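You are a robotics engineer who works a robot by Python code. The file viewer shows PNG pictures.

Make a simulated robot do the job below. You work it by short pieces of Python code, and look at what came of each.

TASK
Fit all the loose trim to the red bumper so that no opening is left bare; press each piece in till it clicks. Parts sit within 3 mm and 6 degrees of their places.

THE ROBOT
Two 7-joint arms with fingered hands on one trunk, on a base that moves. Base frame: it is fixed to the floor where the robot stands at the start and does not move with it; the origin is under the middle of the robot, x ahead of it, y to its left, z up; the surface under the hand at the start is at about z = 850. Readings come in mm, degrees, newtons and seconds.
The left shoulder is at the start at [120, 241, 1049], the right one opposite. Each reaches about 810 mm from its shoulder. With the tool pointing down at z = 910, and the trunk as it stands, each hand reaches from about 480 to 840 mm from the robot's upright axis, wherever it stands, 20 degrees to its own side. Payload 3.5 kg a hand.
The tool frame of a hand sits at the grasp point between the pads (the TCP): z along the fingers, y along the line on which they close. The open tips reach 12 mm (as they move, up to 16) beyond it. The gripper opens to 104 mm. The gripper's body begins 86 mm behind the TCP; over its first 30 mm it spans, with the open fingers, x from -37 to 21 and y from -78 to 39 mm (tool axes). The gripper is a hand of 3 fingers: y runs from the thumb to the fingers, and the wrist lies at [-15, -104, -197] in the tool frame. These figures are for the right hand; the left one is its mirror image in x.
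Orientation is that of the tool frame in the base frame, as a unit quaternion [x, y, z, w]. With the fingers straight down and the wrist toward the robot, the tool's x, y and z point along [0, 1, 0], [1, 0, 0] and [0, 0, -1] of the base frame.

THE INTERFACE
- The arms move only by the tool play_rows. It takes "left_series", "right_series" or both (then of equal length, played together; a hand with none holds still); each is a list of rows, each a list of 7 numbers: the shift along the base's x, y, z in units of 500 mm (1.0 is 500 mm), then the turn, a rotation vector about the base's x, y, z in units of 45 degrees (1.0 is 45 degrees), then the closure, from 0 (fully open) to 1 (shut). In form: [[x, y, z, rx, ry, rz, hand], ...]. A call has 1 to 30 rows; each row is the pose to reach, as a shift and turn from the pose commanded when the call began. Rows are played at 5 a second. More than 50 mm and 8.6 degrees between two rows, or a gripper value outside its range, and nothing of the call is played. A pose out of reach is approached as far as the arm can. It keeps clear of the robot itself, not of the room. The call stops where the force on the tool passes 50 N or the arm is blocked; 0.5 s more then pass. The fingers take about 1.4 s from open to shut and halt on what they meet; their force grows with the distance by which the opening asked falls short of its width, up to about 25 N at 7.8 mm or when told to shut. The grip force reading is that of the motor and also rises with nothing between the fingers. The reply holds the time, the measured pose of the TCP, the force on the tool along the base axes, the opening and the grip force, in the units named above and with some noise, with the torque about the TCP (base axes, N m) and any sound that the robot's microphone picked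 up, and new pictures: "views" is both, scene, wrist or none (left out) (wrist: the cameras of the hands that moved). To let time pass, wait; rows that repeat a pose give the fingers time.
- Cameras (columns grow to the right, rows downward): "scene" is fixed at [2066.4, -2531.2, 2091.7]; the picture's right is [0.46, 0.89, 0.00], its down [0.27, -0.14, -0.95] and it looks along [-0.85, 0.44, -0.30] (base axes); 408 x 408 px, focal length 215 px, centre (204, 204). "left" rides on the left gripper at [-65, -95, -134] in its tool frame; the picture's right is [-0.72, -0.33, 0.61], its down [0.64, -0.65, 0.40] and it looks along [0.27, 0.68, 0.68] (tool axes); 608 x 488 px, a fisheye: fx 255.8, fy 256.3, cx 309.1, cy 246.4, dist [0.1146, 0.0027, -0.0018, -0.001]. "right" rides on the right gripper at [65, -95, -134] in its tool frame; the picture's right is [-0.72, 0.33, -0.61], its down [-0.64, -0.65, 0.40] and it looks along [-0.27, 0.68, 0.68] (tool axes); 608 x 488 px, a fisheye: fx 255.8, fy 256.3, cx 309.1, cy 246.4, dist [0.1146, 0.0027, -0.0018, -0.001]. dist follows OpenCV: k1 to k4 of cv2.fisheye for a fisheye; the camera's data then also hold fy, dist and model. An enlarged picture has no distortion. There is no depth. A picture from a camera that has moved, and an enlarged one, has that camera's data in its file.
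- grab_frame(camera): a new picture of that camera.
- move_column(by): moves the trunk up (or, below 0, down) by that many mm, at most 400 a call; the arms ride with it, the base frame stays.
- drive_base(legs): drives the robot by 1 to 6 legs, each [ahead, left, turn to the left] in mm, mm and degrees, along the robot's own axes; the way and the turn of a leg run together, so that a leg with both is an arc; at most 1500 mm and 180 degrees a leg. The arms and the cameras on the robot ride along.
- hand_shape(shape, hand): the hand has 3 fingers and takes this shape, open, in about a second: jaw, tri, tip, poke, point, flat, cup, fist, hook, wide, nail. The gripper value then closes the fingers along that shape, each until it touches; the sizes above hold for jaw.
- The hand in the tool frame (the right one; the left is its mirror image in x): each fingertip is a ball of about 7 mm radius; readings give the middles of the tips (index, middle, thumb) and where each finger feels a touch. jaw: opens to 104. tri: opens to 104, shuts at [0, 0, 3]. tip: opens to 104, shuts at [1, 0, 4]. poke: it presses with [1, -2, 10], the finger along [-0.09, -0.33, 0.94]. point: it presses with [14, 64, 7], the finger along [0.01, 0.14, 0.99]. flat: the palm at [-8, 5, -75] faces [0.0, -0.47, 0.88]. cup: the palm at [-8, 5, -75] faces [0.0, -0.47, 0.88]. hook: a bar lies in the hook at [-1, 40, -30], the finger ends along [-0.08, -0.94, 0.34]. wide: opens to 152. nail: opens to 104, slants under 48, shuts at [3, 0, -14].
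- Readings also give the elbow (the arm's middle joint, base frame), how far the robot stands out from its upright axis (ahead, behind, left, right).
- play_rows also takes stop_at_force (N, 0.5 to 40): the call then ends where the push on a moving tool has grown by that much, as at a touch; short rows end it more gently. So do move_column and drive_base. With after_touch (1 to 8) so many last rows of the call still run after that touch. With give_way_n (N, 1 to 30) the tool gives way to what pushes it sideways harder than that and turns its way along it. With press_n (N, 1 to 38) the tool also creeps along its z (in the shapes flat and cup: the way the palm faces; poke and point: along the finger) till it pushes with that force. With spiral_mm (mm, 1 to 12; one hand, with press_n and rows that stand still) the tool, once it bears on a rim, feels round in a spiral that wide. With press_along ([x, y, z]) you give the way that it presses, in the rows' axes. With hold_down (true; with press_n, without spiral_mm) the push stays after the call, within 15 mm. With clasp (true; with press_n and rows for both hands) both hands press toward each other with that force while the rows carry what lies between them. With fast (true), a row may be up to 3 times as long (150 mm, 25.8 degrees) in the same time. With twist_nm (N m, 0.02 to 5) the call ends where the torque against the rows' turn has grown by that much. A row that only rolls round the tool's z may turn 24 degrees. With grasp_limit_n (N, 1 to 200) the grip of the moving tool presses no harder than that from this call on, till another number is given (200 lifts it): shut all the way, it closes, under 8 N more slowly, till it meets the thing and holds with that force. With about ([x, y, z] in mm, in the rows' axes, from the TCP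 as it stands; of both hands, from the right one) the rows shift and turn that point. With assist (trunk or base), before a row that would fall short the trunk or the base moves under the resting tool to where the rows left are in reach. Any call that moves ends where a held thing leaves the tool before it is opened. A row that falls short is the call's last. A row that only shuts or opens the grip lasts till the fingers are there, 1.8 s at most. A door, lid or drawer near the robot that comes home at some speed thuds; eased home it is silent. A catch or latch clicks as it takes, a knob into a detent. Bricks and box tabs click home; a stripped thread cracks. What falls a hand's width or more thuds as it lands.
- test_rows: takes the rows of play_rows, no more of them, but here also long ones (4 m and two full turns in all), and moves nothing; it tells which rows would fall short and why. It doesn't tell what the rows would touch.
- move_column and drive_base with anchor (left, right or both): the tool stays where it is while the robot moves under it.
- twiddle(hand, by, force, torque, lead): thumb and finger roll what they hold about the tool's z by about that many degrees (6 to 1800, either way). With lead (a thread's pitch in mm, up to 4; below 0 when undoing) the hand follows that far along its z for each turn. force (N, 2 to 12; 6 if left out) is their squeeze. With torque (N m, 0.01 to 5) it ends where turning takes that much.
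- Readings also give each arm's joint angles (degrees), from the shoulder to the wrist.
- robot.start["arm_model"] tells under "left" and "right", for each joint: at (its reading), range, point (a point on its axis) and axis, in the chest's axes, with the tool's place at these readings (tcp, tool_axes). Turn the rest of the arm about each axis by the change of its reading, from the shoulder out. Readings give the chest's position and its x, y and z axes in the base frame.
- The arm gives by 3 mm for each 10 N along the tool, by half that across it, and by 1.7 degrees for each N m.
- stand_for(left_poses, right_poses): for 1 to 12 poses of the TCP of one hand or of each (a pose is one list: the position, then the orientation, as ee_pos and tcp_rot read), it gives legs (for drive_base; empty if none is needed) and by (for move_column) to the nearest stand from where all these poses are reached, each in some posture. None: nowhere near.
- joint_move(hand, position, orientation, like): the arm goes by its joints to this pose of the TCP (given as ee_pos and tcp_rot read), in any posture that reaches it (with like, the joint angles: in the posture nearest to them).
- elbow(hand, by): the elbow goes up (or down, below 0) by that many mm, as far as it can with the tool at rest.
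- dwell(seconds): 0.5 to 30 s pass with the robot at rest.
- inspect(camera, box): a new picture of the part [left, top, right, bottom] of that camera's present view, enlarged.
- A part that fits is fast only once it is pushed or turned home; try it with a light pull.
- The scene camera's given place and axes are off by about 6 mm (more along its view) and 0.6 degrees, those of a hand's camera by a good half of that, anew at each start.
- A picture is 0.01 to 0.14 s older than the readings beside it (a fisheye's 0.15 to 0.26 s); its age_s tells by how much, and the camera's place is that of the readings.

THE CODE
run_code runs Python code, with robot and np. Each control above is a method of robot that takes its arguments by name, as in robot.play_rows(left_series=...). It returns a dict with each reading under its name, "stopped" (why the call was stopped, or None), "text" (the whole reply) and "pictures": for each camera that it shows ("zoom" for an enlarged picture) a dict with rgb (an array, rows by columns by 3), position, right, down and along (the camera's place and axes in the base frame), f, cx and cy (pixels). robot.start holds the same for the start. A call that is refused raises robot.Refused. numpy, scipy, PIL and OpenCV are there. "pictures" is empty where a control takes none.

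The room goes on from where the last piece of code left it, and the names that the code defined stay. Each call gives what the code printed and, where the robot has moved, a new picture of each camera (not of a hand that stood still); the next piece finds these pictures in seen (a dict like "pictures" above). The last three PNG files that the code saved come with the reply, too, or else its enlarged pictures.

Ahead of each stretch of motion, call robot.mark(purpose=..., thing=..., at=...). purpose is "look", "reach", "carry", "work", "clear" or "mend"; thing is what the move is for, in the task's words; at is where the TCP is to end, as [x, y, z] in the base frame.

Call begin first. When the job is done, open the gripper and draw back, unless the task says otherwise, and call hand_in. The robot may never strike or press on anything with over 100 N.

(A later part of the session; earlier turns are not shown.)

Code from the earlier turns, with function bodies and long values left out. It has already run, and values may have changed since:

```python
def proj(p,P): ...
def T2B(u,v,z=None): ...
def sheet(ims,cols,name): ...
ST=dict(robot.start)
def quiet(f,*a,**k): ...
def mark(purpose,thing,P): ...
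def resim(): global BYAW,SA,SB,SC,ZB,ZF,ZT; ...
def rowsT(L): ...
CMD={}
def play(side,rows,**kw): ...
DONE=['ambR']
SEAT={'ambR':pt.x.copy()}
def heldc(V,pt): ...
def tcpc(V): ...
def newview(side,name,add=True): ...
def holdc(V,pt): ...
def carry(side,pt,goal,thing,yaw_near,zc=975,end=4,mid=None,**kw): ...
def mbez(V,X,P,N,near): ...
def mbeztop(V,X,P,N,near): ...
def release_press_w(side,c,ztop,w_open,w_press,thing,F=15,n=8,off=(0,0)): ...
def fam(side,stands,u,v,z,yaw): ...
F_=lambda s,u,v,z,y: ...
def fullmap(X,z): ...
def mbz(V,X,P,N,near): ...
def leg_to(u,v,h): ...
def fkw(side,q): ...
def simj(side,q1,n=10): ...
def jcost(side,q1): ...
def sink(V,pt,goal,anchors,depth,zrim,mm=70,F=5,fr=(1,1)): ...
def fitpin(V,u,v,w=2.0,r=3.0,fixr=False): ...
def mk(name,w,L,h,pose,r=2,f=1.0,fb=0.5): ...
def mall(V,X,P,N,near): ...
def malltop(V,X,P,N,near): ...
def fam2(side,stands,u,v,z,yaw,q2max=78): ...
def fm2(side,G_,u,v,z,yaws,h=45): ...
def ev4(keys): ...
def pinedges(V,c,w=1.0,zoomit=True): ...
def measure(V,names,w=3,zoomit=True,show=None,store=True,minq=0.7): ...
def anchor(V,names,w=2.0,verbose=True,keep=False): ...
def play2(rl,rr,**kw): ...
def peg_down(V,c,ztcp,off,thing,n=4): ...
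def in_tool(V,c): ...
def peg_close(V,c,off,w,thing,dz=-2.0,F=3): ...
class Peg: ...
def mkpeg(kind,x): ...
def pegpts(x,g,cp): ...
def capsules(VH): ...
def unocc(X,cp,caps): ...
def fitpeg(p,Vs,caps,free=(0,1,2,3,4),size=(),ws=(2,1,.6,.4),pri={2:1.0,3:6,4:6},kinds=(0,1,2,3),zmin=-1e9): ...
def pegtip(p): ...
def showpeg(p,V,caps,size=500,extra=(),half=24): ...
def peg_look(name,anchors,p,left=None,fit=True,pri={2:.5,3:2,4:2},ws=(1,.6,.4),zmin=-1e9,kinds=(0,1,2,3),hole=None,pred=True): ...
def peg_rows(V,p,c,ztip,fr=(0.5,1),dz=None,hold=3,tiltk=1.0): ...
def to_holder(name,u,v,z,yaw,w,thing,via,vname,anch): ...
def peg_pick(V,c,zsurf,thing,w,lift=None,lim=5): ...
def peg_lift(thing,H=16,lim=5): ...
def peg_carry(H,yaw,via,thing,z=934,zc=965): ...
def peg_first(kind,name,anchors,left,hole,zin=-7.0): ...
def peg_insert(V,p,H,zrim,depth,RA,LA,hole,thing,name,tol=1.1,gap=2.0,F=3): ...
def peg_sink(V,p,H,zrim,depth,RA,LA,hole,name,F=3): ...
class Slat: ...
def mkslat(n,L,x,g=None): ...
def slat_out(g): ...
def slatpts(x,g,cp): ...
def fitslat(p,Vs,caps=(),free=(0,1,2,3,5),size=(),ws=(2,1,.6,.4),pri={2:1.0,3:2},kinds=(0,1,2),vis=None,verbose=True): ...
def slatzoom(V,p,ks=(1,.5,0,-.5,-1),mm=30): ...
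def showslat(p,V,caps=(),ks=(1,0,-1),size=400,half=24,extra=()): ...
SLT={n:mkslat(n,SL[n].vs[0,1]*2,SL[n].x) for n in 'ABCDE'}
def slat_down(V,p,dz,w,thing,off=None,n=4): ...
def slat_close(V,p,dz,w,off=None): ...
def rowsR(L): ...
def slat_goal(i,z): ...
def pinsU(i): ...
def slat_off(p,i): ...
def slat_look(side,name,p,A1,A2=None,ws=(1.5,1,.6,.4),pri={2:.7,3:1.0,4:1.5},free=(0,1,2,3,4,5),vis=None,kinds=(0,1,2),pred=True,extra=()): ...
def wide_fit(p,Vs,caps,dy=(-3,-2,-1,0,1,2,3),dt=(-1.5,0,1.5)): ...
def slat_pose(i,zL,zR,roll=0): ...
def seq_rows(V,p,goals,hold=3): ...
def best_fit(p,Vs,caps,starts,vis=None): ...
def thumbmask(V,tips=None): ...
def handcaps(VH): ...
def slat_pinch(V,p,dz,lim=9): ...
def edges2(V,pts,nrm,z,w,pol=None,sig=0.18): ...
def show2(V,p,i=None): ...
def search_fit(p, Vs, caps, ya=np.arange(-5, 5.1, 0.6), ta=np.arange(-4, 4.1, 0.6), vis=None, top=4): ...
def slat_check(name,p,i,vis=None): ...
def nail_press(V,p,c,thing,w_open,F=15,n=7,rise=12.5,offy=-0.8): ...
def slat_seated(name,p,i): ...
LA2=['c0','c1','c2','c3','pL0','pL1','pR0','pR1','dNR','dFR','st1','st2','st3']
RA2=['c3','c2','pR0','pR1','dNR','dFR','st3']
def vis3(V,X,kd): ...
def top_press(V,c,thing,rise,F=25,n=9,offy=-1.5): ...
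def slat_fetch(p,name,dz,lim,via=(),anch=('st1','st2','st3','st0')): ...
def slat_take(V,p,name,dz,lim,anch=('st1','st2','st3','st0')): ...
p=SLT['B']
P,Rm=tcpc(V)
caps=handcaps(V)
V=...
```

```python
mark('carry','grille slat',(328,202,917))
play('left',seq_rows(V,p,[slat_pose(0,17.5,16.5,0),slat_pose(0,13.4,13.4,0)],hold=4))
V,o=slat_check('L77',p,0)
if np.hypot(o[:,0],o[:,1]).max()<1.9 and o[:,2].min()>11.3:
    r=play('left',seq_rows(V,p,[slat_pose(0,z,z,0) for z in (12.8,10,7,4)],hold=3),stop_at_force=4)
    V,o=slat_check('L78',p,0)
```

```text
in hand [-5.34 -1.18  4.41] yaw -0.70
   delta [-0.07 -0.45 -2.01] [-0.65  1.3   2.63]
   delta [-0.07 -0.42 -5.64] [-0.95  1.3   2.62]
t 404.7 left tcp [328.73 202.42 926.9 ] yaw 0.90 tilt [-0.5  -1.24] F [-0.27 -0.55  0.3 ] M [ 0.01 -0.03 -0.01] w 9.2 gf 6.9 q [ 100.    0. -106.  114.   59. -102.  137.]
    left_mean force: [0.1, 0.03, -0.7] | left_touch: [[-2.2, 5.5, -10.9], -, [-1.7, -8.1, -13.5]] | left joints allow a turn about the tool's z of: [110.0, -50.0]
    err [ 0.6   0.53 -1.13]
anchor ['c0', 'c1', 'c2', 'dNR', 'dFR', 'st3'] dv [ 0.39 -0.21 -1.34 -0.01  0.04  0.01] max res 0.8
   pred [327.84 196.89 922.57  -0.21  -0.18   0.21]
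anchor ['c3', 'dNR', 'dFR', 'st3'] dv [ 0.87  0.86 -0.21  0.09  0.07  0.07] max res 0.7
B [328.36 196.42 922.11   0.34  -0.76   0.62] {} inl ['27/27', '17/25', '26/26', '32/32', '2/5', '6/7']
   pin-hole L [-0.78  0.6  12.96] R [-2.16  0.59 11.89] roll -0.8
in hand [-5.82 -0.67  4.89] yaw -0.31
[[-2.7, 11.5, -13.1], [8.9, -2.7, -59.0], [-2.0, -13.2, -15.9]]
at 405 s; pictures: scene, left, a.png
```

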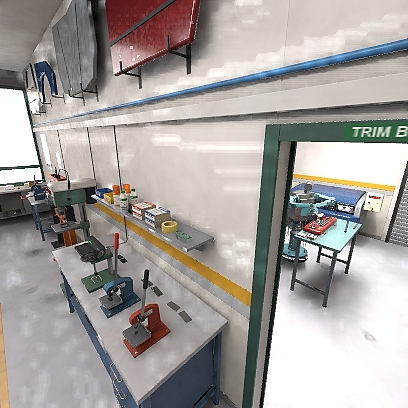

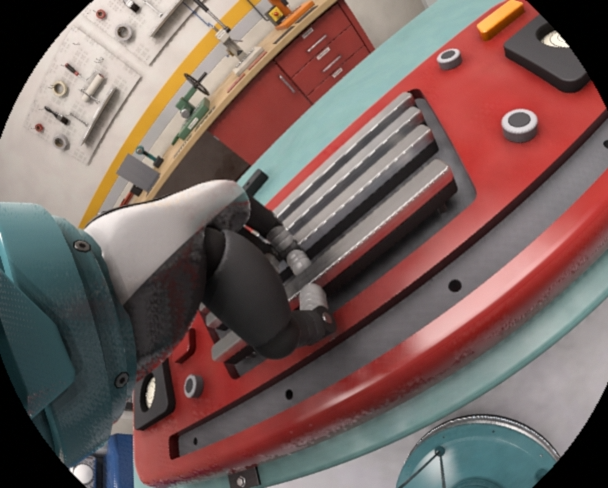

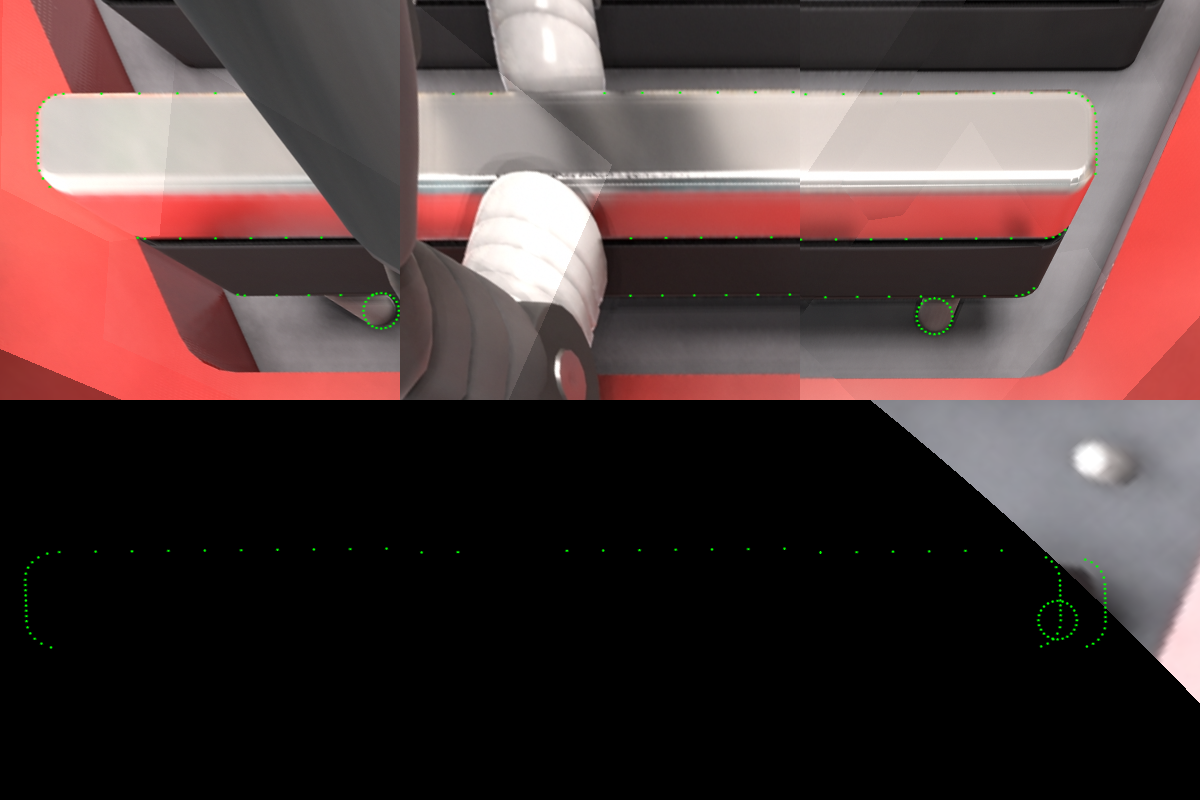

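```python
p.x=np.array([327.84,196.89,922.57,-0.21,-0.18,0.21]); fitslat(p,[V],V.caps,free=(0,1,2,3,4,5),ws=(1,.6,.4),pri={2:.5,1:.5,4:1.5}); o=slat_off(p,0); sheet(showslat(p,V,V.caps,half=30,extra=pinsU(0)),3,'b.png')
RA2_=RA2
def slat_check1(name,p,i,vis=None):
    V=slat_look('left',name,p,LA2,None,free=None); x0=p.x.copy(); V.other=V
    quiet(fitslat,p,[V],V.caps,free=(0,1,2,3,5),ws=(2,1.2),pri={2:.5,1:.5},vis=vis)
    X,ok,kd,n,End=slatpts(p.x,p.g,V.pos()); ok&=mall(V,X,0,0,0)&(kd==2); E,m=edges2(V,X[ok,:2],n[ok],X[ok,2],.6,pol=[-.58]*3); good=(m>10).mean()
    if good>.8: fitslat(p,[V],V.caps,free=(0,1,2,3,4,5),ws=(1,.6,.4),pri={2:.5,1:.5,4:1.5},vis=vis)
    else: p.x=x0; search_fit(p,[V],V.caps,vis=vis)
    o=slat_off(p,i); holdc(V,p); sheet(showslat(p,V,V.caps,half=30,extra=pinsU(i)),3,'a.png'); print(ST['left_fingertips']); return V,o
if np.hypot(o[:,0],o[:,1]).max()<2.0:
    r=play('left',seq_rows(V,p,[slat_pose(0,z,z,0) for z in (12.8,12.4,10,7,4)],hold=3),stop_at_force=4)
    V,o=slat_check1('L78',p,0)
```

```text
B [328.06 196.88 922.58  -0.16  -0.99   0.24] {} inl ['26/26', '18/26', '26/26', '30/30', '1/4', '3/4']
   pin-hole L [-1.1   0.13 12.63] R [-1.24  0.13 13.17] roll -1.0
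in hand [-5.36 -0.96  4.41] yaw -0.69
   delta [-1.09  0.12 -0.1 ] [ 0.16  0.99 -0.04]
   delta [-1.09  0.12 -0.5 ] [ 0.16  0.99 -0.04]
   delta [-1.09  0.12 -2.9 ] [ 0.16  0.99 -0.04]
   delta [-1.09  0.12 -5.9 ] [ 0.16  0.99 -0.04]
   delta [-1.09  0.12 -8.9 ] [ 0.16  0.99 -0.04]
t 406.5 left tcp [325.84 201.82 917.3 ] yaw 0.81 tilt [-0.04 -0.32] F [ 2.12 -1.99  0.3 ] M [ 0.04 -0.   -0.05] w 9.2 gf 6.9 q [  99.    0. -107.  114.   58. -102.  136.]
    left_mean force: [1.79, -0.82, 0.3] | left_touch: [[-1.1, 5.1, -9.9], -, [-1.9, -8.2, -15.1]] | left joints allow a turn about the tool's z of: [110.0, -50.0]
    err [-1.2  -0.19 -1.83]
anchor ['c0', 'c1', 'c2', 'dNR', 'dFR', 'st3'] dv [-0.04  0.47 -0.02  0.1  -0.01  0.05] max res 0.9
   pred [326.24 197.25 913.42   0.17   0.06   0.23]
B [326.91 197.2  913.24   0.67  -1.9    0.41] {} inl ['25/25', '6/7', '26/26', '32/32', '0/1', '3/4']
   pin-hole L [ 0.35 -0.19  4.64] R [-0.38 -0.2   2.47] roll -1.9
in hand [-5.41 -0.27  4.58] yaw -0.50
[[-4.4, 10.8, -13.3], [8.9, -2.7, -59.0], [-2.0, -13.2, -15.9]]
at 407 s; pictures: scene, left, b.png, a.png
```

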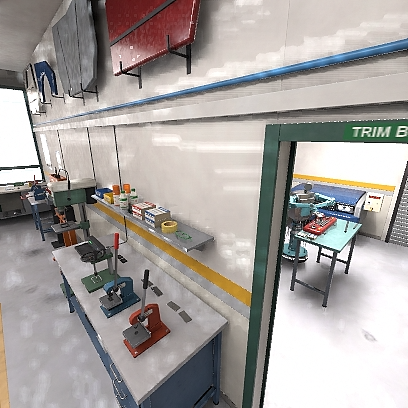

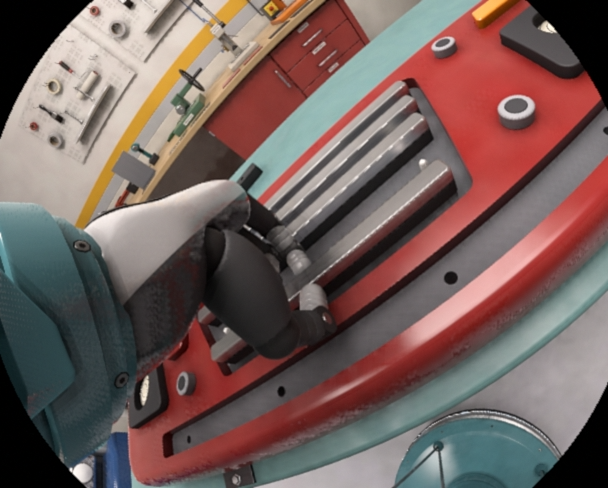

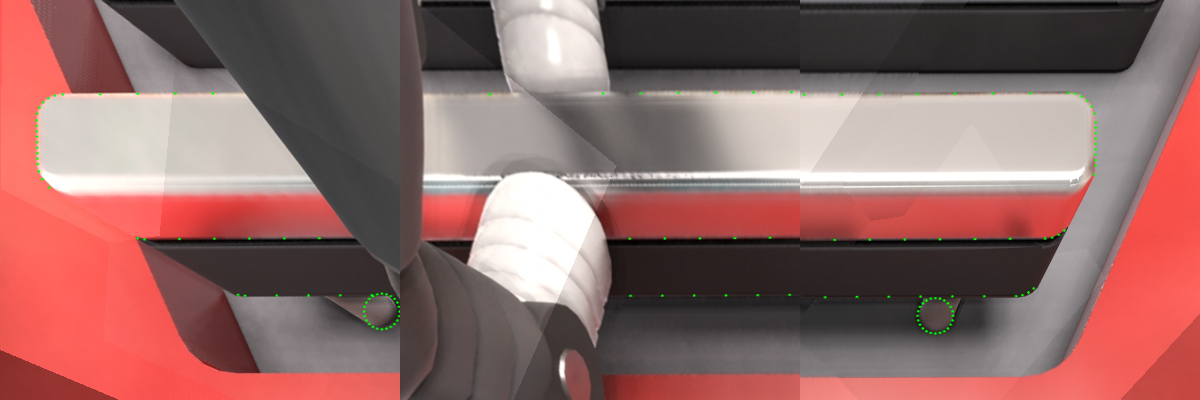

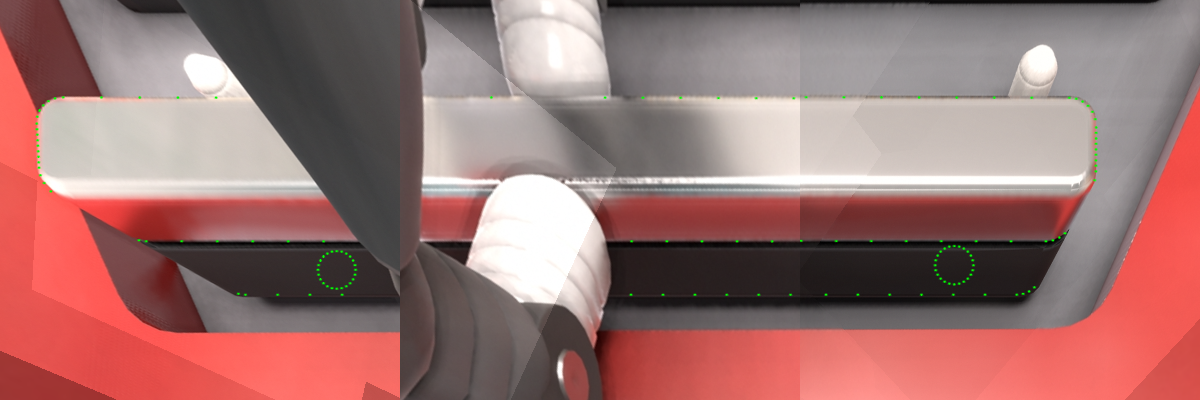

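```python
def slat_seated1(name,p,i):
    p.x=np.array(slat_goal(i,ZF)); V=slat_look('left',name,p,LA2,None,free=None,pred=False); V.other=V
    for d in ((0,0),(.6,.3),(.6,-.3)):
        p.x=np.array(slat_goal(i,ZF))+[0,0,d[0],d[1],0,0]; fitslat(p,[V],V.caps,free=(0,1,2,3,5),ws=(1.2,.8,.5),pri={0:.12,1:.12,5:.06}); o=slat_off(p,i)
    sheet(showslat(p,V,V.caps,half=30),3,'a.png'); return V,o
r=nail_press(V,p,slat_goal(0,ZF),'grille slat',20,F=25,n=9,offy=-1.5,rise=11.5)
V,o=slat_seated1('L79',p,0)
```

```text
t 409.8 left tcp [328.43 198.96 929.7 ] yaw 0.81 tilt [ 0.05 -0.25] F [-0.26  0.18 -0.7 ] M [0.02 0.02 0.  ] w 0.0 gf 25.1 q [ 100.    0. -105.  113.   60. -102.  136.]
    left joints allow a turn about the tool's z of: [100.0, -50.0]
    err [ 0.12 -1.05 -0.93]
   tips [[-5.0, 3.8, -14.6], [9.0, -3.9, -48.6], [-3.0, -6.6, -15.0]]
t 411.8 left tcp [329.33 199.53 922.6 ] yaw 0.90 tilt [-0.84 -0.78] F [-2.01  4.46 24.8 ] M [-0.18 -0.08 -0.04] w 0.0 gf 25.1 q [  99.    0. -106.  113.   58. -102.  136.]
    left_mean force: [-2.17, 3.23, 19.26] | left joints allow a turn about the tool's z of: [110.0, -50.0] | heard: snap
    err [ 1.02 -0.48 -8.03]
   tips [[-4.6, 2.5, -14.7], [9.5, -2.5, -59.1], [-2.9, -6.9, -15.7]]
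anchor ['c0', 'c1', 'c2', 'dNR', 'dFR', 'st3'] dv [-0.35 -1.32  0.13 -0.01  0.02  0.02] max res 0.6
B [326.84 196.94 909.49   0.1    0.     0.21] {} inl ['25/25', '26/26', '26/26', '17/18', '3/4', '3/4']
   pin-hole L [ 0.07  0.07 -0.02] R [ 0.03  0.07 -0.36] roll 0.0
B [326.71 196.99 909.73   0.21   0.     0.26] {} inl ['25/25', '26/26', '26/26', '32/32', '3/4', '3/3']
   pin-hole L [0.28 0.02 0.39] R [ 0.08  0.01 -0.29] roll 0.0
B [326.71 196.99 909.73   0.21   0.     0.26] {} inl ['25/25', '26/26', '26/26', '32/32', '3/4', '3/3']
   pin-hole L [0.28 0.02 0.39] R [ 0.08  0.01 -0.29] roll 0.0
at 412 s; pictures: scene, left, a.png
```

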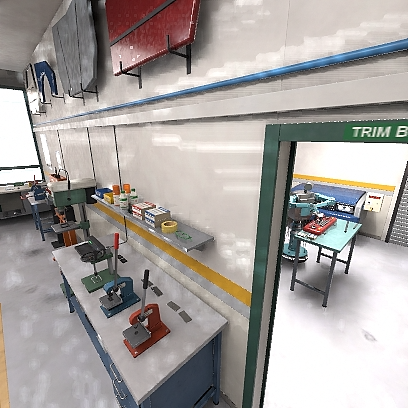

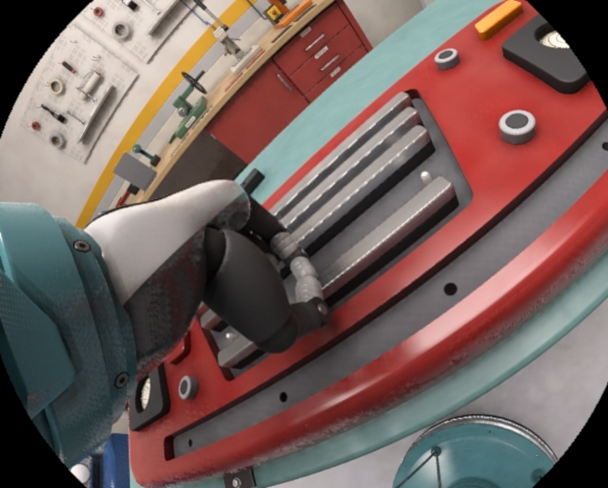

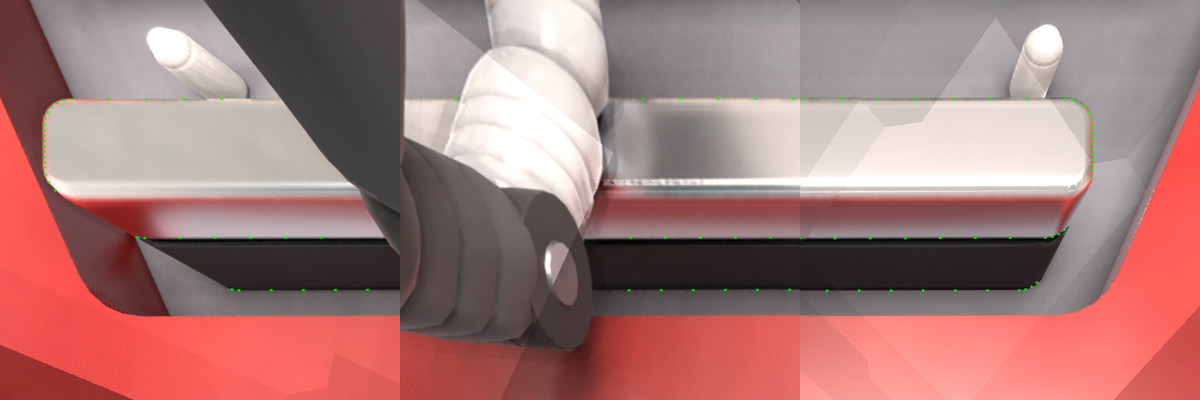

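```python
SEAT['B']=p.x.copy(); DONE.append('B')
p=SLT['C']; p.x[0]+=.5; p.x[2]=849.8; V=slat_fetch(p,'L80',-16.2,7)
V=slat_take(V,p,'L81',-16.0,7)
```

```text
t 416.3 left tcp [712.99 580.61 879.3 ] yaw 1.22 tilt [0.84 0.79] F [ 0.41 -0.02  0.  ] M [-0.   -0.01  0.01] w 28.1 gf 0.0 q [  97.   54. -115.   68.   68.  -40.   54.]
    left_mean force: [0.21, 0.02, -0.21] | left joints allow a turn about the tool's z of: [10.0, -70.0]
    err [-2.56  2.82 -0.7 ]
anchor ['st1'] dv [-0.65 -0.61  0.87  0.03 -0.03  0.  ] max res 0.1
C [714.55 575.72 849.8    0.     0.     1.35] {} inl ['26/26', '28/28', '25/26', '32/32', '4/4', '3/4']
[-4.29  0.96 29.8 ]
   move [  1.5   -1.26 -24.06]
t 417.8 left tcp [715.84 576.52 855.5 ] yaw 1.22 tilt [0.84 0.79] F [ 0.97  0.44 -0.7 ] M [ 0.03  0.01 -0.03] w 24.7 gf 0.0 q [  93.   52. -114.   65.   67.  -37.   54.]
    left_mean force: [0.33, 0.0, -0.2] | left joints allow a turn about the tool's z of: [10.0, -70.0]
    err [-1.2  -0.01 -0.44]
anchor ['st1'] dv [ 0.11 -0.15  0.04  0.    0.   -0.  ] max res 0.0
C [714.64 575.55 849.16   0.     0.     1.48] {} inl ['30/30', '27/27', '28/28', '33/33', '4/4', '3/3']
[-2.12 -1.46  5.6 ] [[-1.4, 20.1, -12.5], [9.0, -4.5, -46.9], [-2.3, -20.9, -15.3]]
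   move [-0.74  0.55  0.19] 0.22022472043905217
t 419.9 left tcp [716.36 577.2  855.6 ] yaw 1.63 tilt [0.75 0.72] F [-0.13  0.25  0.5 ] M [-0.02 -0.01  0.01] w 8.6 gf 7.4 q [  93.   52. -114.   65.   67.  -38.   55.]
    left_mean force: [-0.07, 0.14, 0.38] | left_touch: [[-1.8, 5.7, -11.3], -, [-2.5, -9.1, -12.0]] | left joints allow a turn about the tool's z of: [10.0, -70.0]
    err [ 0.06  0.12 -0.53]
   tips [[-4.0, 11.1, -13.5], [8.7, -4.6, -53.3], [-2.8, -13.5, -14.6]]
anchor ['st1'] dv [ 0.39 -0.13 -0.13  0.    0.01 -0.01] max res 0.0
C [714.33 574.03 849.73   0.     2.42   2.19] {} inl ['22/22', '21/27', '28/28', '15/17', '3/4', '3/4']
in hand [-3.59 -1.48  7.6 ] yaw 0.45
at 420 s; pictures: scene, left, a.png
```

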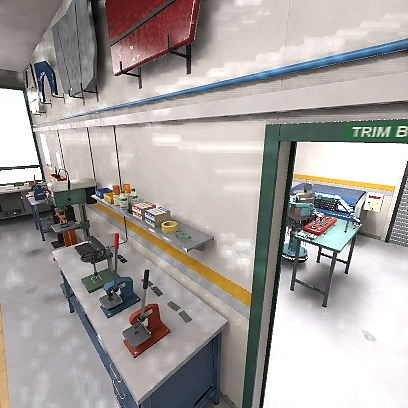

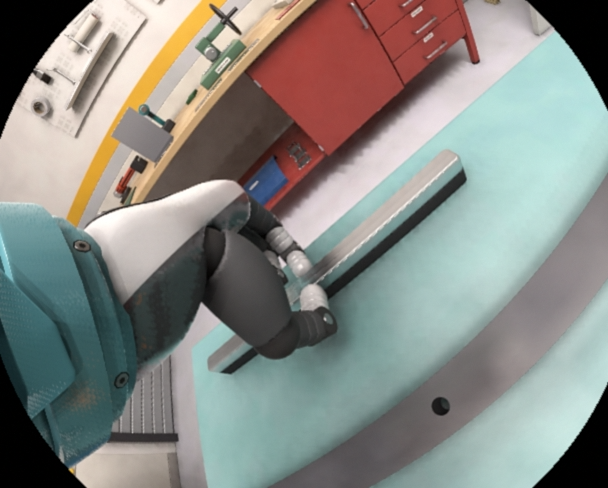

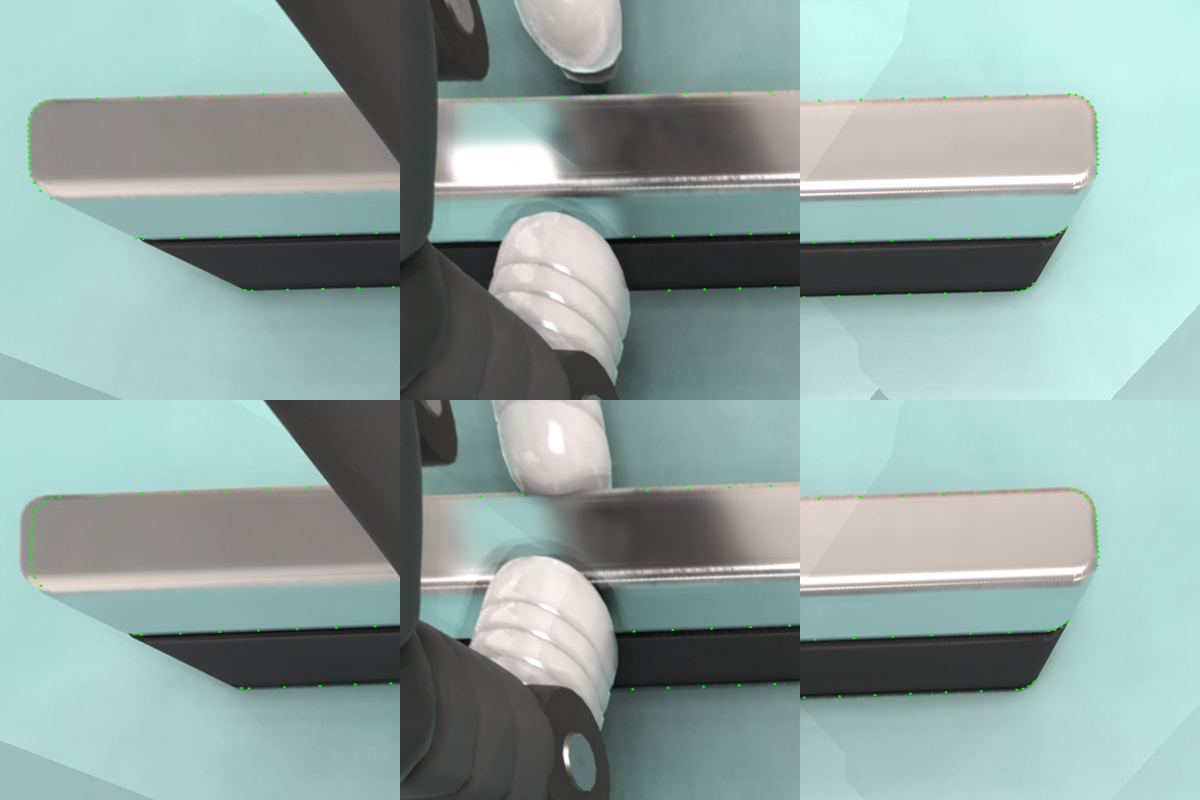

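```python
caps=handcaps(V); p.x[2]+=1.1; p.x[1]+=.3; p.x[0]-=.7; fitslat(p,[V],caps,free=(0,1,2,4,5),ws=(1.5,1,.6,.4),pri={2:1}); holdc(V,p)
mark('carry','grille slat',CMD['left'][0]+[0,0,5]); play('left',[[0,0,z/500,0,0,0,1.0] for z in (3,6,6,6,6)]); print(ST['left_fingertips'])
V=newview('left','L82',add=False); anchor(V,['st1']); caps=handcaps(V); print(heldc(V,p)); slatzoom(V,p); search_fit(p,[V],caps,ya=np.arange(-3.6,3.7,.6),ta=np.arange(-2.4,2.5,.6)); holdc(V,p); sheet(showslat(p,V,caps,half=30),3,'a.png')
```

```text
C [713.93 574.38 850.53   0.     1.85   2.16] {} inl ['20/20', '16/28', '28/28', '32/32', '3/4', '3/3']
in hand [-3.21 -1.87  6.81] yaw 0.42
t 421.1 left tcp [716.3  578.05 862.7 ] yaw 1.63 tilt [0.75 0.72] F [-0.23  0.28 -0.7 ] M [-0.03 -0.   -0.02] w 8.4 gf 7.2 q [  94.   53. -114.   66.   67.  -38.   55.]
    left_mean force: [-0.01, 0.03, -0.29] | left_touch: [[-1.8, 5.7, -11.0], -, [-1.6, -8.4, -11.3]] | left joints allow a turn about the tool's z of: [10.0, -70.0]
    err [0.   0.97 0.57]
[[-4.0, 11.1, -13.5], [7.7, -2.9, -58.3], [-2.8, -13.5, -14.6]]
anchor ['st1'] dv [ 0.3  -0.15 -0.07  0.    0.01 -0.01] max res 0.0
[713.69 574.83 854.69  -0.     1.89   2.24]
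   scores [np.int64(104), np.int64(100), np.int64(87), np.int64(87)]
C [712.45 575.66 855.47  -0.8    3.93   0.69] {} inl ['24/24', '23/24', '26/27', '30/30', '0/3', '3/4']
in hand [-2.33 -3.1   6.07] yaw -1.13
at 421 s; pictures: scene, left, a.png
```

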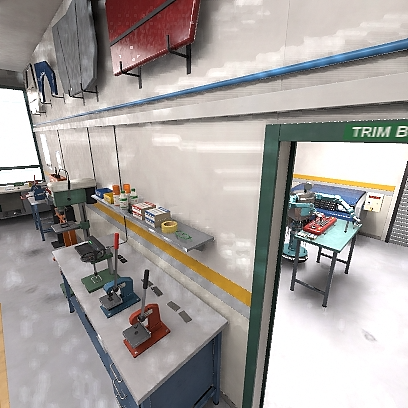

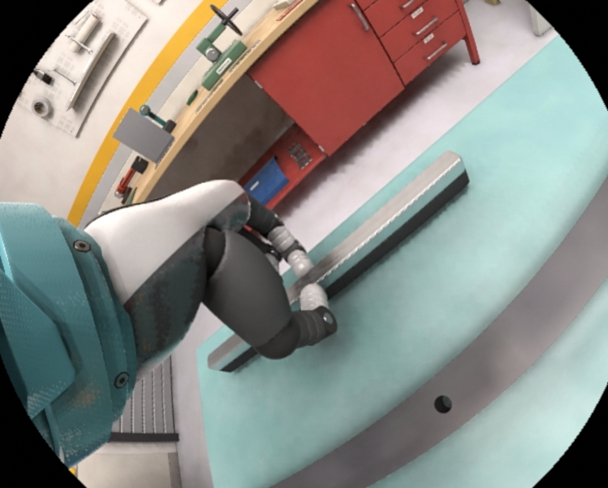

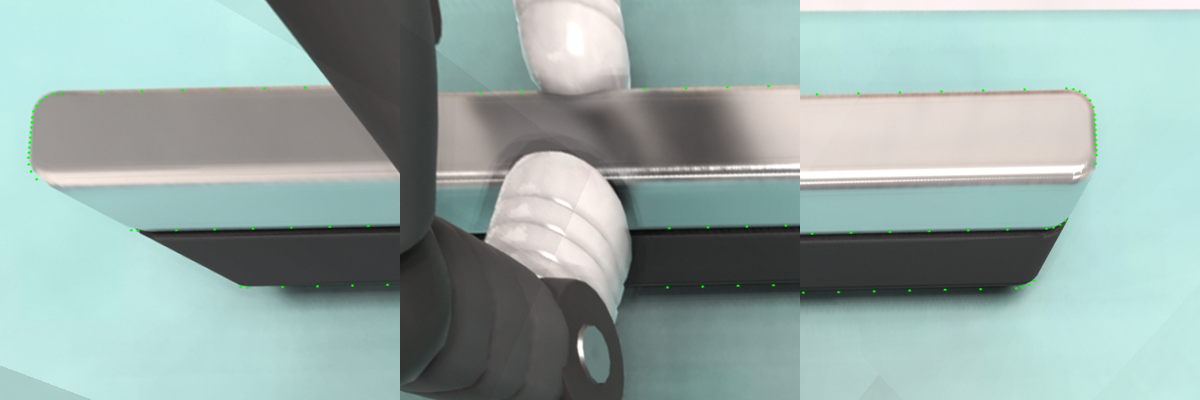

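```python
p.x=(p.x+np.array([713.69,574.83,854.69,0,1.89,2.24]))/2; holdc(V,p)
def inpic(V,X,kd=None):
    uv=proj(V.c(V.full),T2B(X[:,0],X[:,1],X[:,2])); return (uv[:,0]>8)&(uv[:,0]<600)&(uv[:,1]>8)&(uv[:,1]<480)&(np.hypot(uv[:,0]-309,uv[:,1]-246)<315)
_mall=mall
def mall(V,X,P,N,near): return _mall(V,X,P,N,near)&inpic(V,X)
LA2=['c0','c1','c2','c3','dNR','dFR','st2','st3']; RA2=['c3','dNR','dFR','st3']
carry('left',p,slat_goal(1,ZF+20),'grille slat',0,zc=962)
V,o=slat_check('L83',p,1)
```

```text
in hand [-2.77 -2.49  6.45] yaw -0.35
to [354.14 199.77 936.27] 0.5787865675787165 [ 1.06 -2.3 ]
t 425.6 left tcp [355.2  199.85 936.  ] yaw 0.39 tilt [ 1.6  -1.37] F [-0.55 -0.46 -0.7 ] M [-0.02  0.02  0.  ] w 8.4 gf 7.5 q [ 102.    2. -106.  110.   60. -100.  130.]
    left_mean force: [-0.03, -0.13, -0.65] | left_touch: [[-2.0, 6.1, -11.5], -, [-2.3, -8.3, -14.3]] | left joints allow a turn about the tool's z of: [90.0, -60.0]
    err [ 1.06  0.08 -0.27]
anchor ['c1', 'c2', 'dNR', 'dFR', 'st3'] dv [-0.04 -0.47  0.01  0.01 -0.03 -0.03] max res 0.7
   pred [353.26 197.56 929.77   0.52   0.86  -0.04]
anchor ['c3', 'dNR', 'dFR', 'st3'] dv [-0.9   1.78 -0.35  0.06  0.01  0.02] max res 1.0
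C [354.08 196.61 929.11   1.45  -0.55  -0.24] {} inl ['28/28', '30/30', '27/29', '32/32', '16/17', '16/21']
   pin-hole L [-2.94  0.53 22.1 ] R [-1.33  0.46 16.77] roll -0.6
in hand [-3.74 -1.69  7.1 ] yaw -0.55
[[-4.7, 10.1, -12.8], [8.0, -3.5, -59.3], [-2.8, -13.5, -14.6]]
at 426 s; pictures: scene, left, a.png
```

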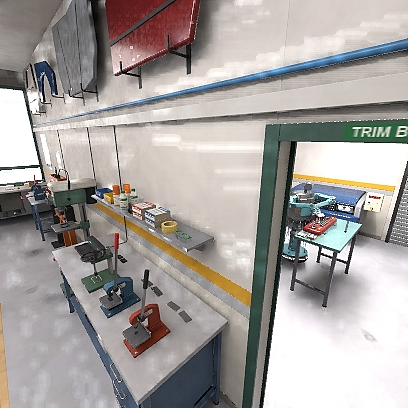

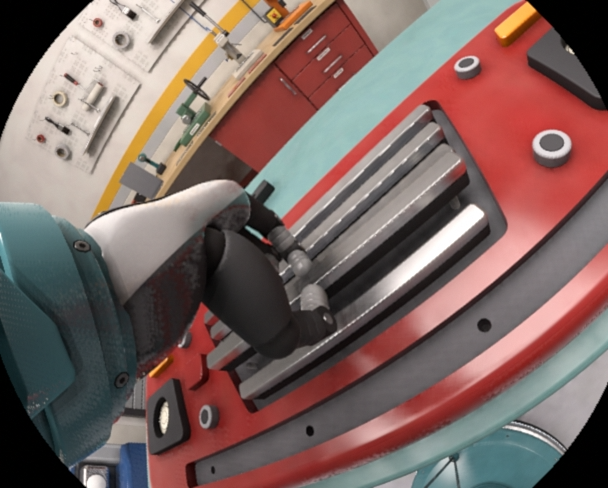

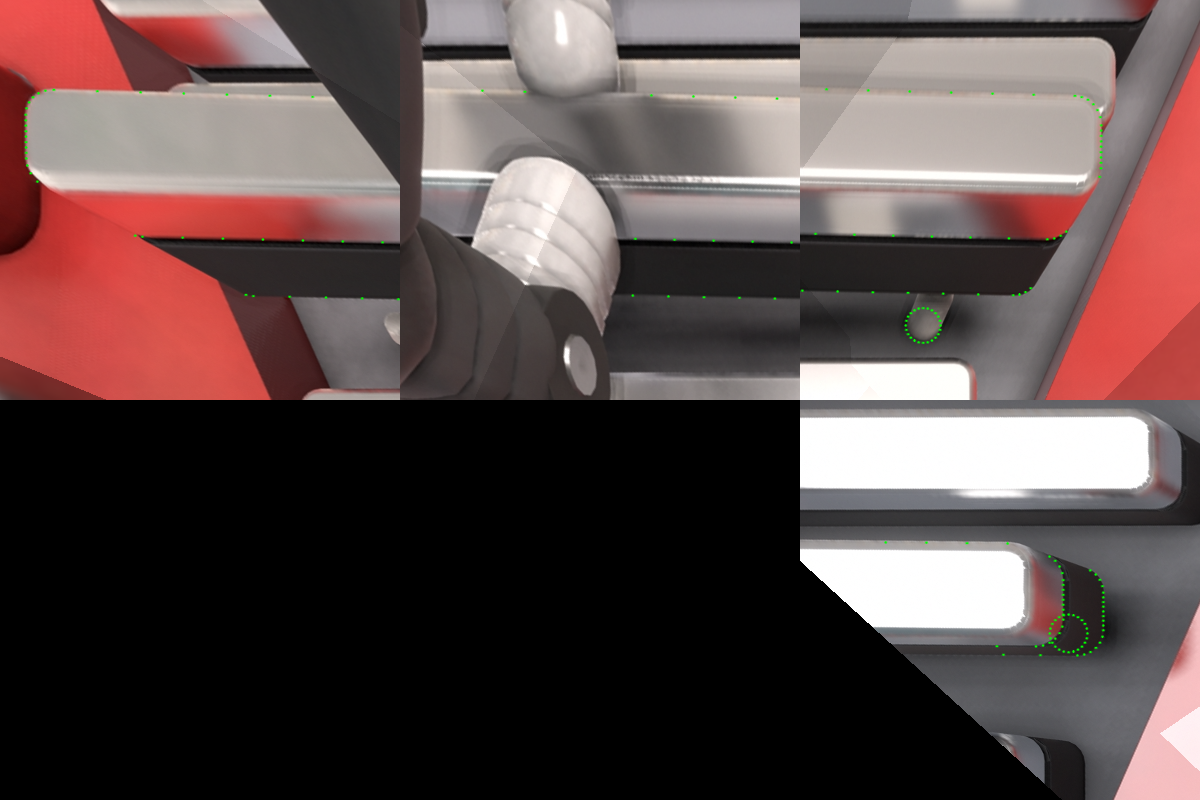

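```python
mark('carry','grille slat',(354,200,924))
play('left',seq_rows(V,p,[slat_pose(1,18,15.5,0),slat_pose(1,13.4,13.4,0)],hold=4))
V,o=slat_check('L84',p,1)
if np.hypot(o[:,0],o[:,1]).max()<1.9 and o[:,2].min()>11.3:
    r=play('left',seq_rows(V,p,[slat_pose(1,z,z,0) for z in (12.8,10.5,8.3,6.3)],hold=3),stop_at_force=3.5)
    V,o=slat_check('L85',p,1)
```

```text
in hand [-3.74 -1.69  7.1 ] yaw -0.55
   delta [-2.1   0.6  -2.75] [-0.77  0.55  0.45]
   delta [-2.1   0.69 -6.14] [-1.46  0.55  0.45]
t 426.9 left tcp [352.04 202.57 929.3 ] yaw 1.06 tilt [ 0.42 -1.12] F [ 0.6  -0.08 -0.6 ] M [-0.01  0.01  0.  ] w 8.4 gf 6.4 q [ 101.    2. -107.  111.   59. -100.  132.]
    left_mean force: [-0.06, 0.2, -0.23] | left_touch: [[-2.2, 6.5, -11.0], -, [-1.4, -7.9, -13.1]] | left joints allow a turn about the tool's z of: [90.0, -60.0]
    err [-0.    2.11 -0.83]
anchor ['c1', 'c2', 'dNR', 'dFR', 'st3'] dv [ 1.   -0.65  0.63  0.05  0.02  0.09] max res 0.7
   pred [350.87 197.84 922.54   0.37  -0.21   0.55]
anchor ['c3', 'dNR', 'dFR', 'st3'] dv [-0.9   1.77 -0.36  0.06  0.01  0.03] max res 1.0
C [350.86 197.83 922.51   0.37  -0.27   0.58] {} inl ['32/32', '9/15', '25/29', '31/31', '11/13', '15/20']
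   pin-hole L [ 1.77 -0.72 13.51] R [ 0.39 -0.74 12.16] roll -0.3
in hand [-3.77 -1.7   7.11] yaw -0.53
[[-4.7, 10.1, -12.8], [8.0, -3.5, -59.3], [-2.8, -13.5, -14.6]]
at 427 s; pictures: scene, left, a.png
```

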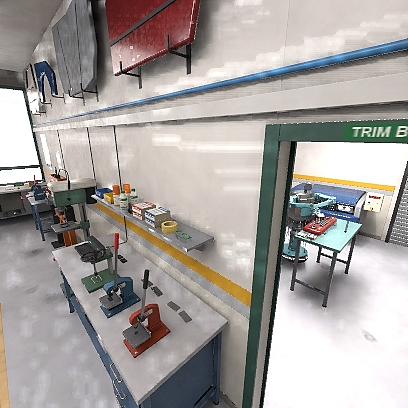

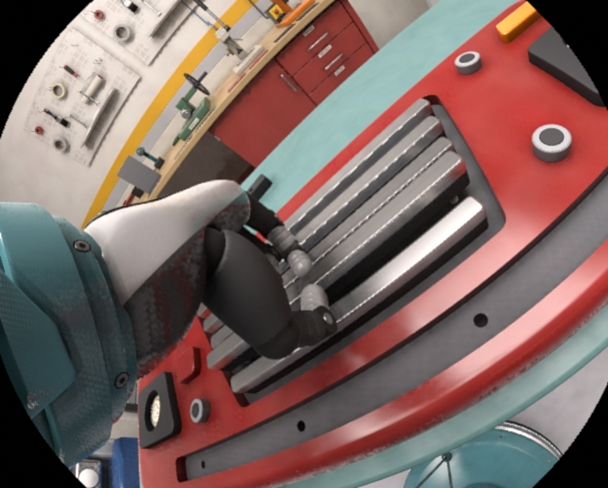

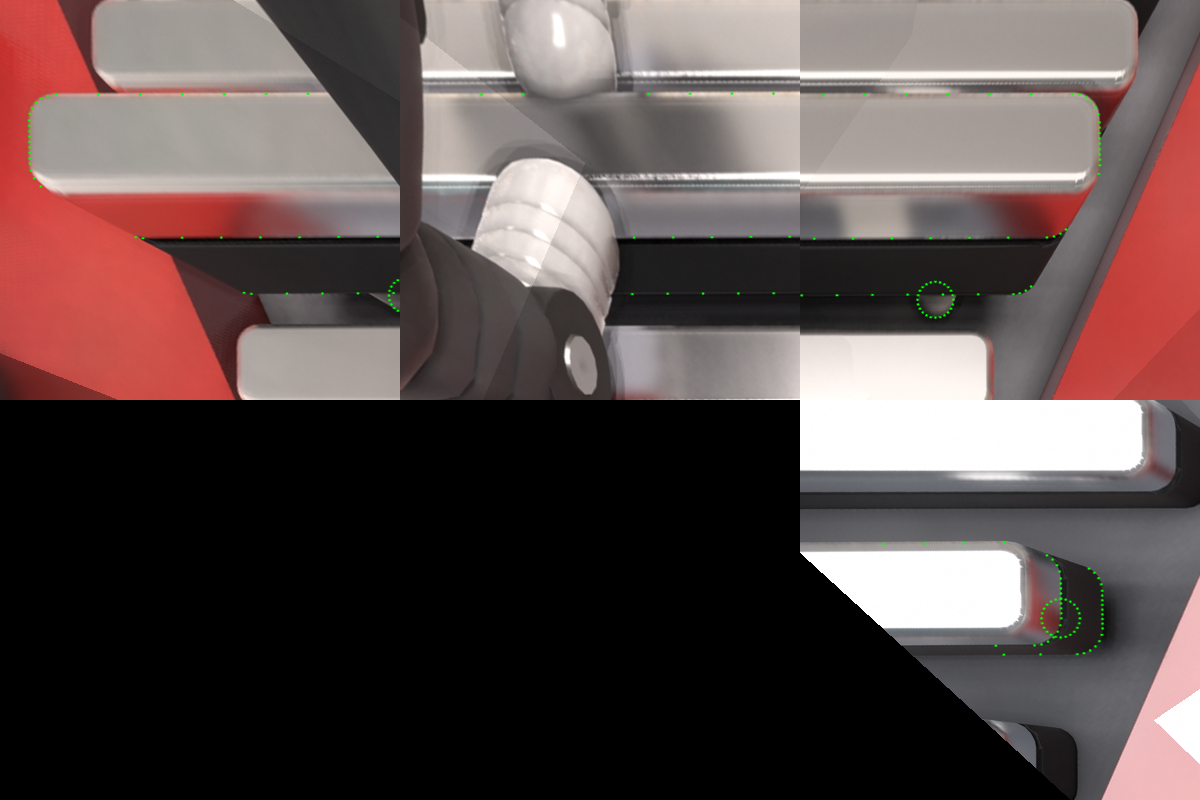

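```python
r=play('left',seq_rows(V,p,[slat_pose(1,z,z,0) for z in (12.8,12.4,10.5,8.3,6.3)],hold=3),stop_at_force=3.5)
V,o=slat_check('L85',p,1)
```

```text
in hand [-3.77 -1.7   7.11] yaw -0.53
   delta [ 1.14 -0.69 -0.07] [-0.37  0.28 -0.37]
   delta [ 1.14 -0.69 -0.47] [-0.37  0.28 -0.37]
   delta [ 1.14 -0.69 -2.37] [-0.37  0.28 -0.37]
   delta [ 1.14 -0.69 -4.57] [-0.37  0.28 -0.37]
   delta [ 1.14 -0.69 -6.57] [-0.37  0.28 -0.37]
t 428.7 left tcp [351.69 200.69 925.2 ] yaw 0.55 tilt [ 0.14 -0.76] F [-0.13  0.25  0.  ] M [-0.01  0.    0.  ] w 8.4 gf 6.7 q [ 100.    2. -107.  111.   58.  -99.  132.]
    left_mean force: [0.1, 0.21, -0.33] | left_touch: [[-1.6, 6.7, -10.8], -, [-1.6, -7.8, -13.8]] | left joints allow a turn about the tool's z of: [90.0, -60.0]
    err [-1.49  0.92  1.64]
anchor ['c1', 'c2', 'dNR', 'dFR'] dv [-0.85 -0.41 -0.05  0.01  0.04  0.02] max res 0.7
   pred [351.69 196.58 917.71   0.02   0.04   0.07]
anchor ['c3', 'dNR', 'dFR', 'st3'] dv [-0.88  1.78 -0.35  0.06  0.01  0.03] max res 0.9
C [351.75 196.62 917.73   0.13  -0.11   0.12] {} inl ['33/33', '10/19', '28/30', '32/32', '10/12', '18/22']
   pin-hole L [0.03 0.48 8.28] R [0.35 0.48 7.82] roll -0.1
in hand [-3.73 -1.61  7.1 ] yaw -0.49
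[[-4.7, 10.1, -12.8], [8.0, -3.5, -59.3], [-2.8, -13.5, -14.6]]
at 429 s; pictures: scene, left, a.png
```

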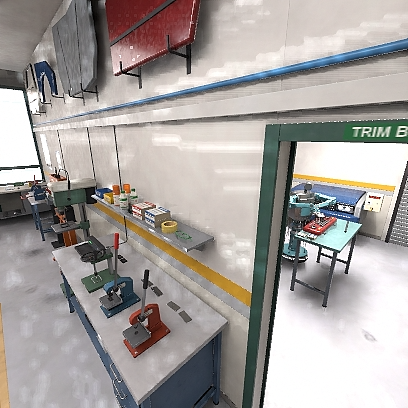

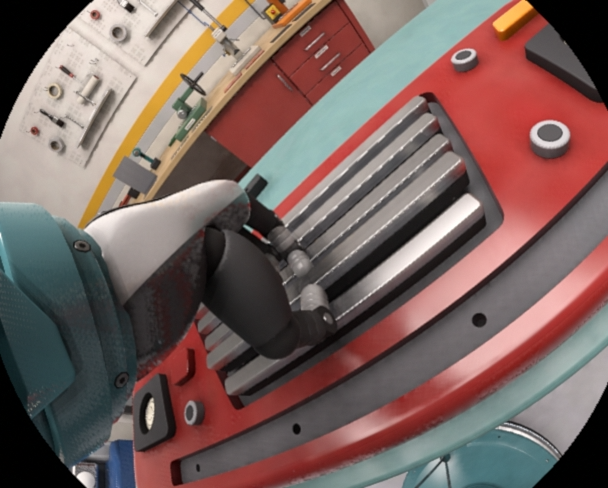

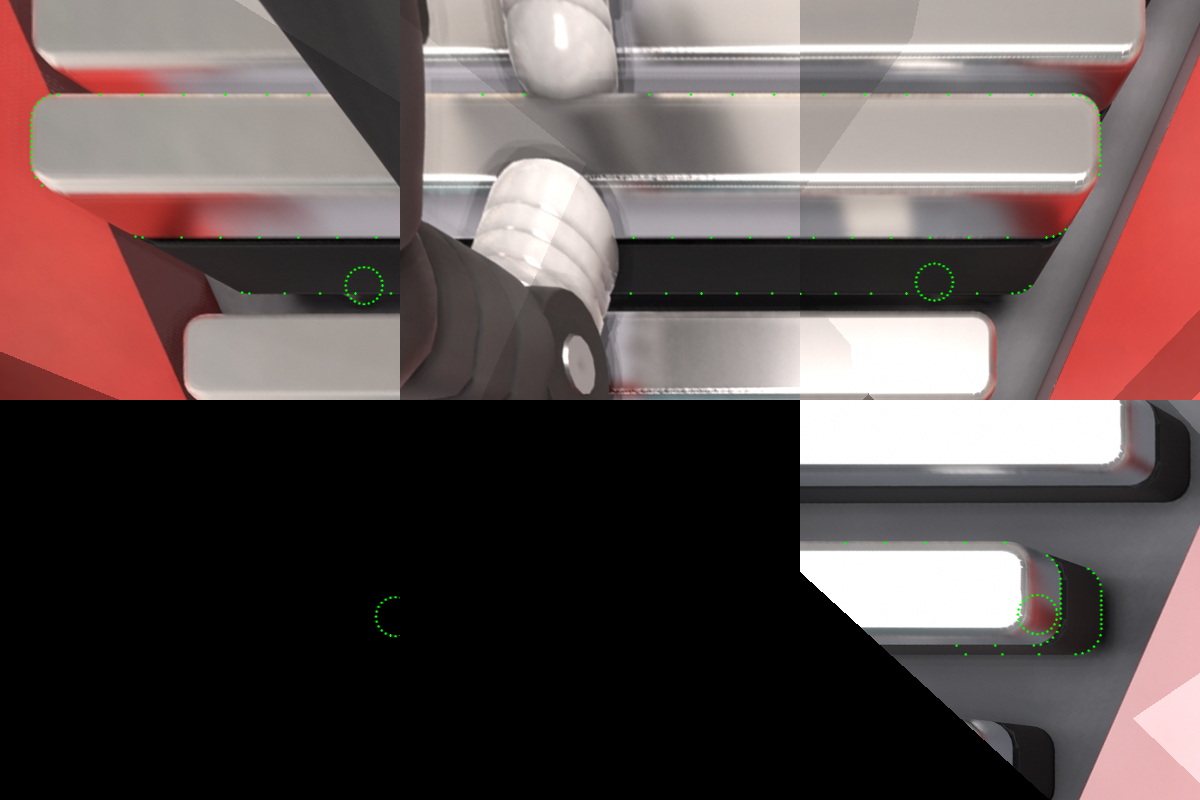

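```python
mark('clear','grille slat',CMD['left'][0])
r=play('left',rowsT([(0,0,0,0,15.5)]*2))
p.x=np.array(slat_goal(1,ZF+1.1)); V=slat_look('left','L86',p,LA2,RA2,free=None,pred=False)
best_fit(p,[V,V.other],V.caps,[np.array([0,0,z,t,0,0]) for z,t in ((0,0),(3,0),(6,0),(3,1.4),(3,-1.4))]); o=slat_off(p,1); show2(V,p)
if o[:,2].max()<3 and np.abs(o[:,:2]).max()<1:
    r=top_press(V,slat_goal(1,ZF),'grille slat',5)
    V,o=slat_seated('L87',p,1)
```

```text
t 429.9 left tcp [351.28 200.71 925.5 ] yaw 0.65 tilt [ 0.23 -0.69] F [-2.14  0.53  0.6 ] M [0.03 0.03 0.  ] w 15.5 gf 0.2 q [ 100.    2. -107.  111.   58.  -99.  132.]
    left_mean force: [-0.45, -0.13, -0.32] | left_touch: [[-7.0, 16.9, -6.7], -, [-2.3, -18.6, -6.7]] | left joints allow a turn about the tool's z of: [90.0, -60.0]
    err [-1.9   0.94  1.94]
anchor ['c1', 'c2', 'dNR', 'dFR'] dv [-0.91 -0.5  -0.18  0.    0.04  0.03] max res 0.9
anchor ['c3', 'dNR', 'dFR', 'st3'] dv [-0.87  1.78 -0.42  0.06  0.01  0.02] max res 1.0
   scores [np.int64(141), np.int64(130), np.int64(108), np.int64(105), np.int64(99)]
C [351.85 196.93 910.95   0.07  -0.34   0.37] {} inl ['35/35', '4/4', '28/30', '18/18', '6/10', '18/21']
   pin-hole L [0.39 0.17 1.4 ] R [-0.22  0.17  1.14] roll -0.3
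t 431.7 left tcp [353.35 201.34 928.8 ] yaw 0.65 tilt [ 0.05 -0.83] F [-0.51  0.05 -0.1 ] M [ 0.02 -0.02 -0.01] w 0.0 gf 14.0 q [ 101.    2. -107.  111.   58.  -99.  132.]
    left joints allow a turn about the tool's z of: [90.0, -60.0]
    err [-0.5   2.02  0.24]
t 433.7 left tcp [353.9  200.03 923.7 ] yaw 0.81 tilt [-0.59 -1.31] F [-1.88  5.26 24.  ] M [-0.2  -0.11  0.01] w 0.0 gf 25.0 q [ 100.    3. -107.  111.   57.  -99.  132.]
    left_mean force: [-2.69, 3.26, 19.2] | left joints allow a turn about the tool's z of: [90.0, -60.0] | heard: snap
    err [ 0.05  0.71 -4.86]
   tips [[-3.8, 2.1, -15.9], [7.8, -2.3, -58.3], [-3.0, -7.3, -15.8]]
anchor ['c1', 'c2', 'dNR', 'st3'] dv [-0.4  -0.66 -0.64  0.15  0.02  0.03] max res 0.4
anchor ['c3', 'dNR', 'dFR', 'st3'] dv [-0.12  0.86  0.63 -0.03  0.13  0.04] max res 0.9
   scores [np.int64(162), np.int64(162), np.int64(134)]
C [351.71 197.   909.9    0.19  -0.08   0.46] {} inl ['33/33', '5/5', '31/31', '33/33', '21/21', '20/22']
   pin-hole L [0.69 0.1  0.56] R [-0.22  0.09 -0.12] roll -0.1
at 434 s; pictures: scene, left, a.png
```

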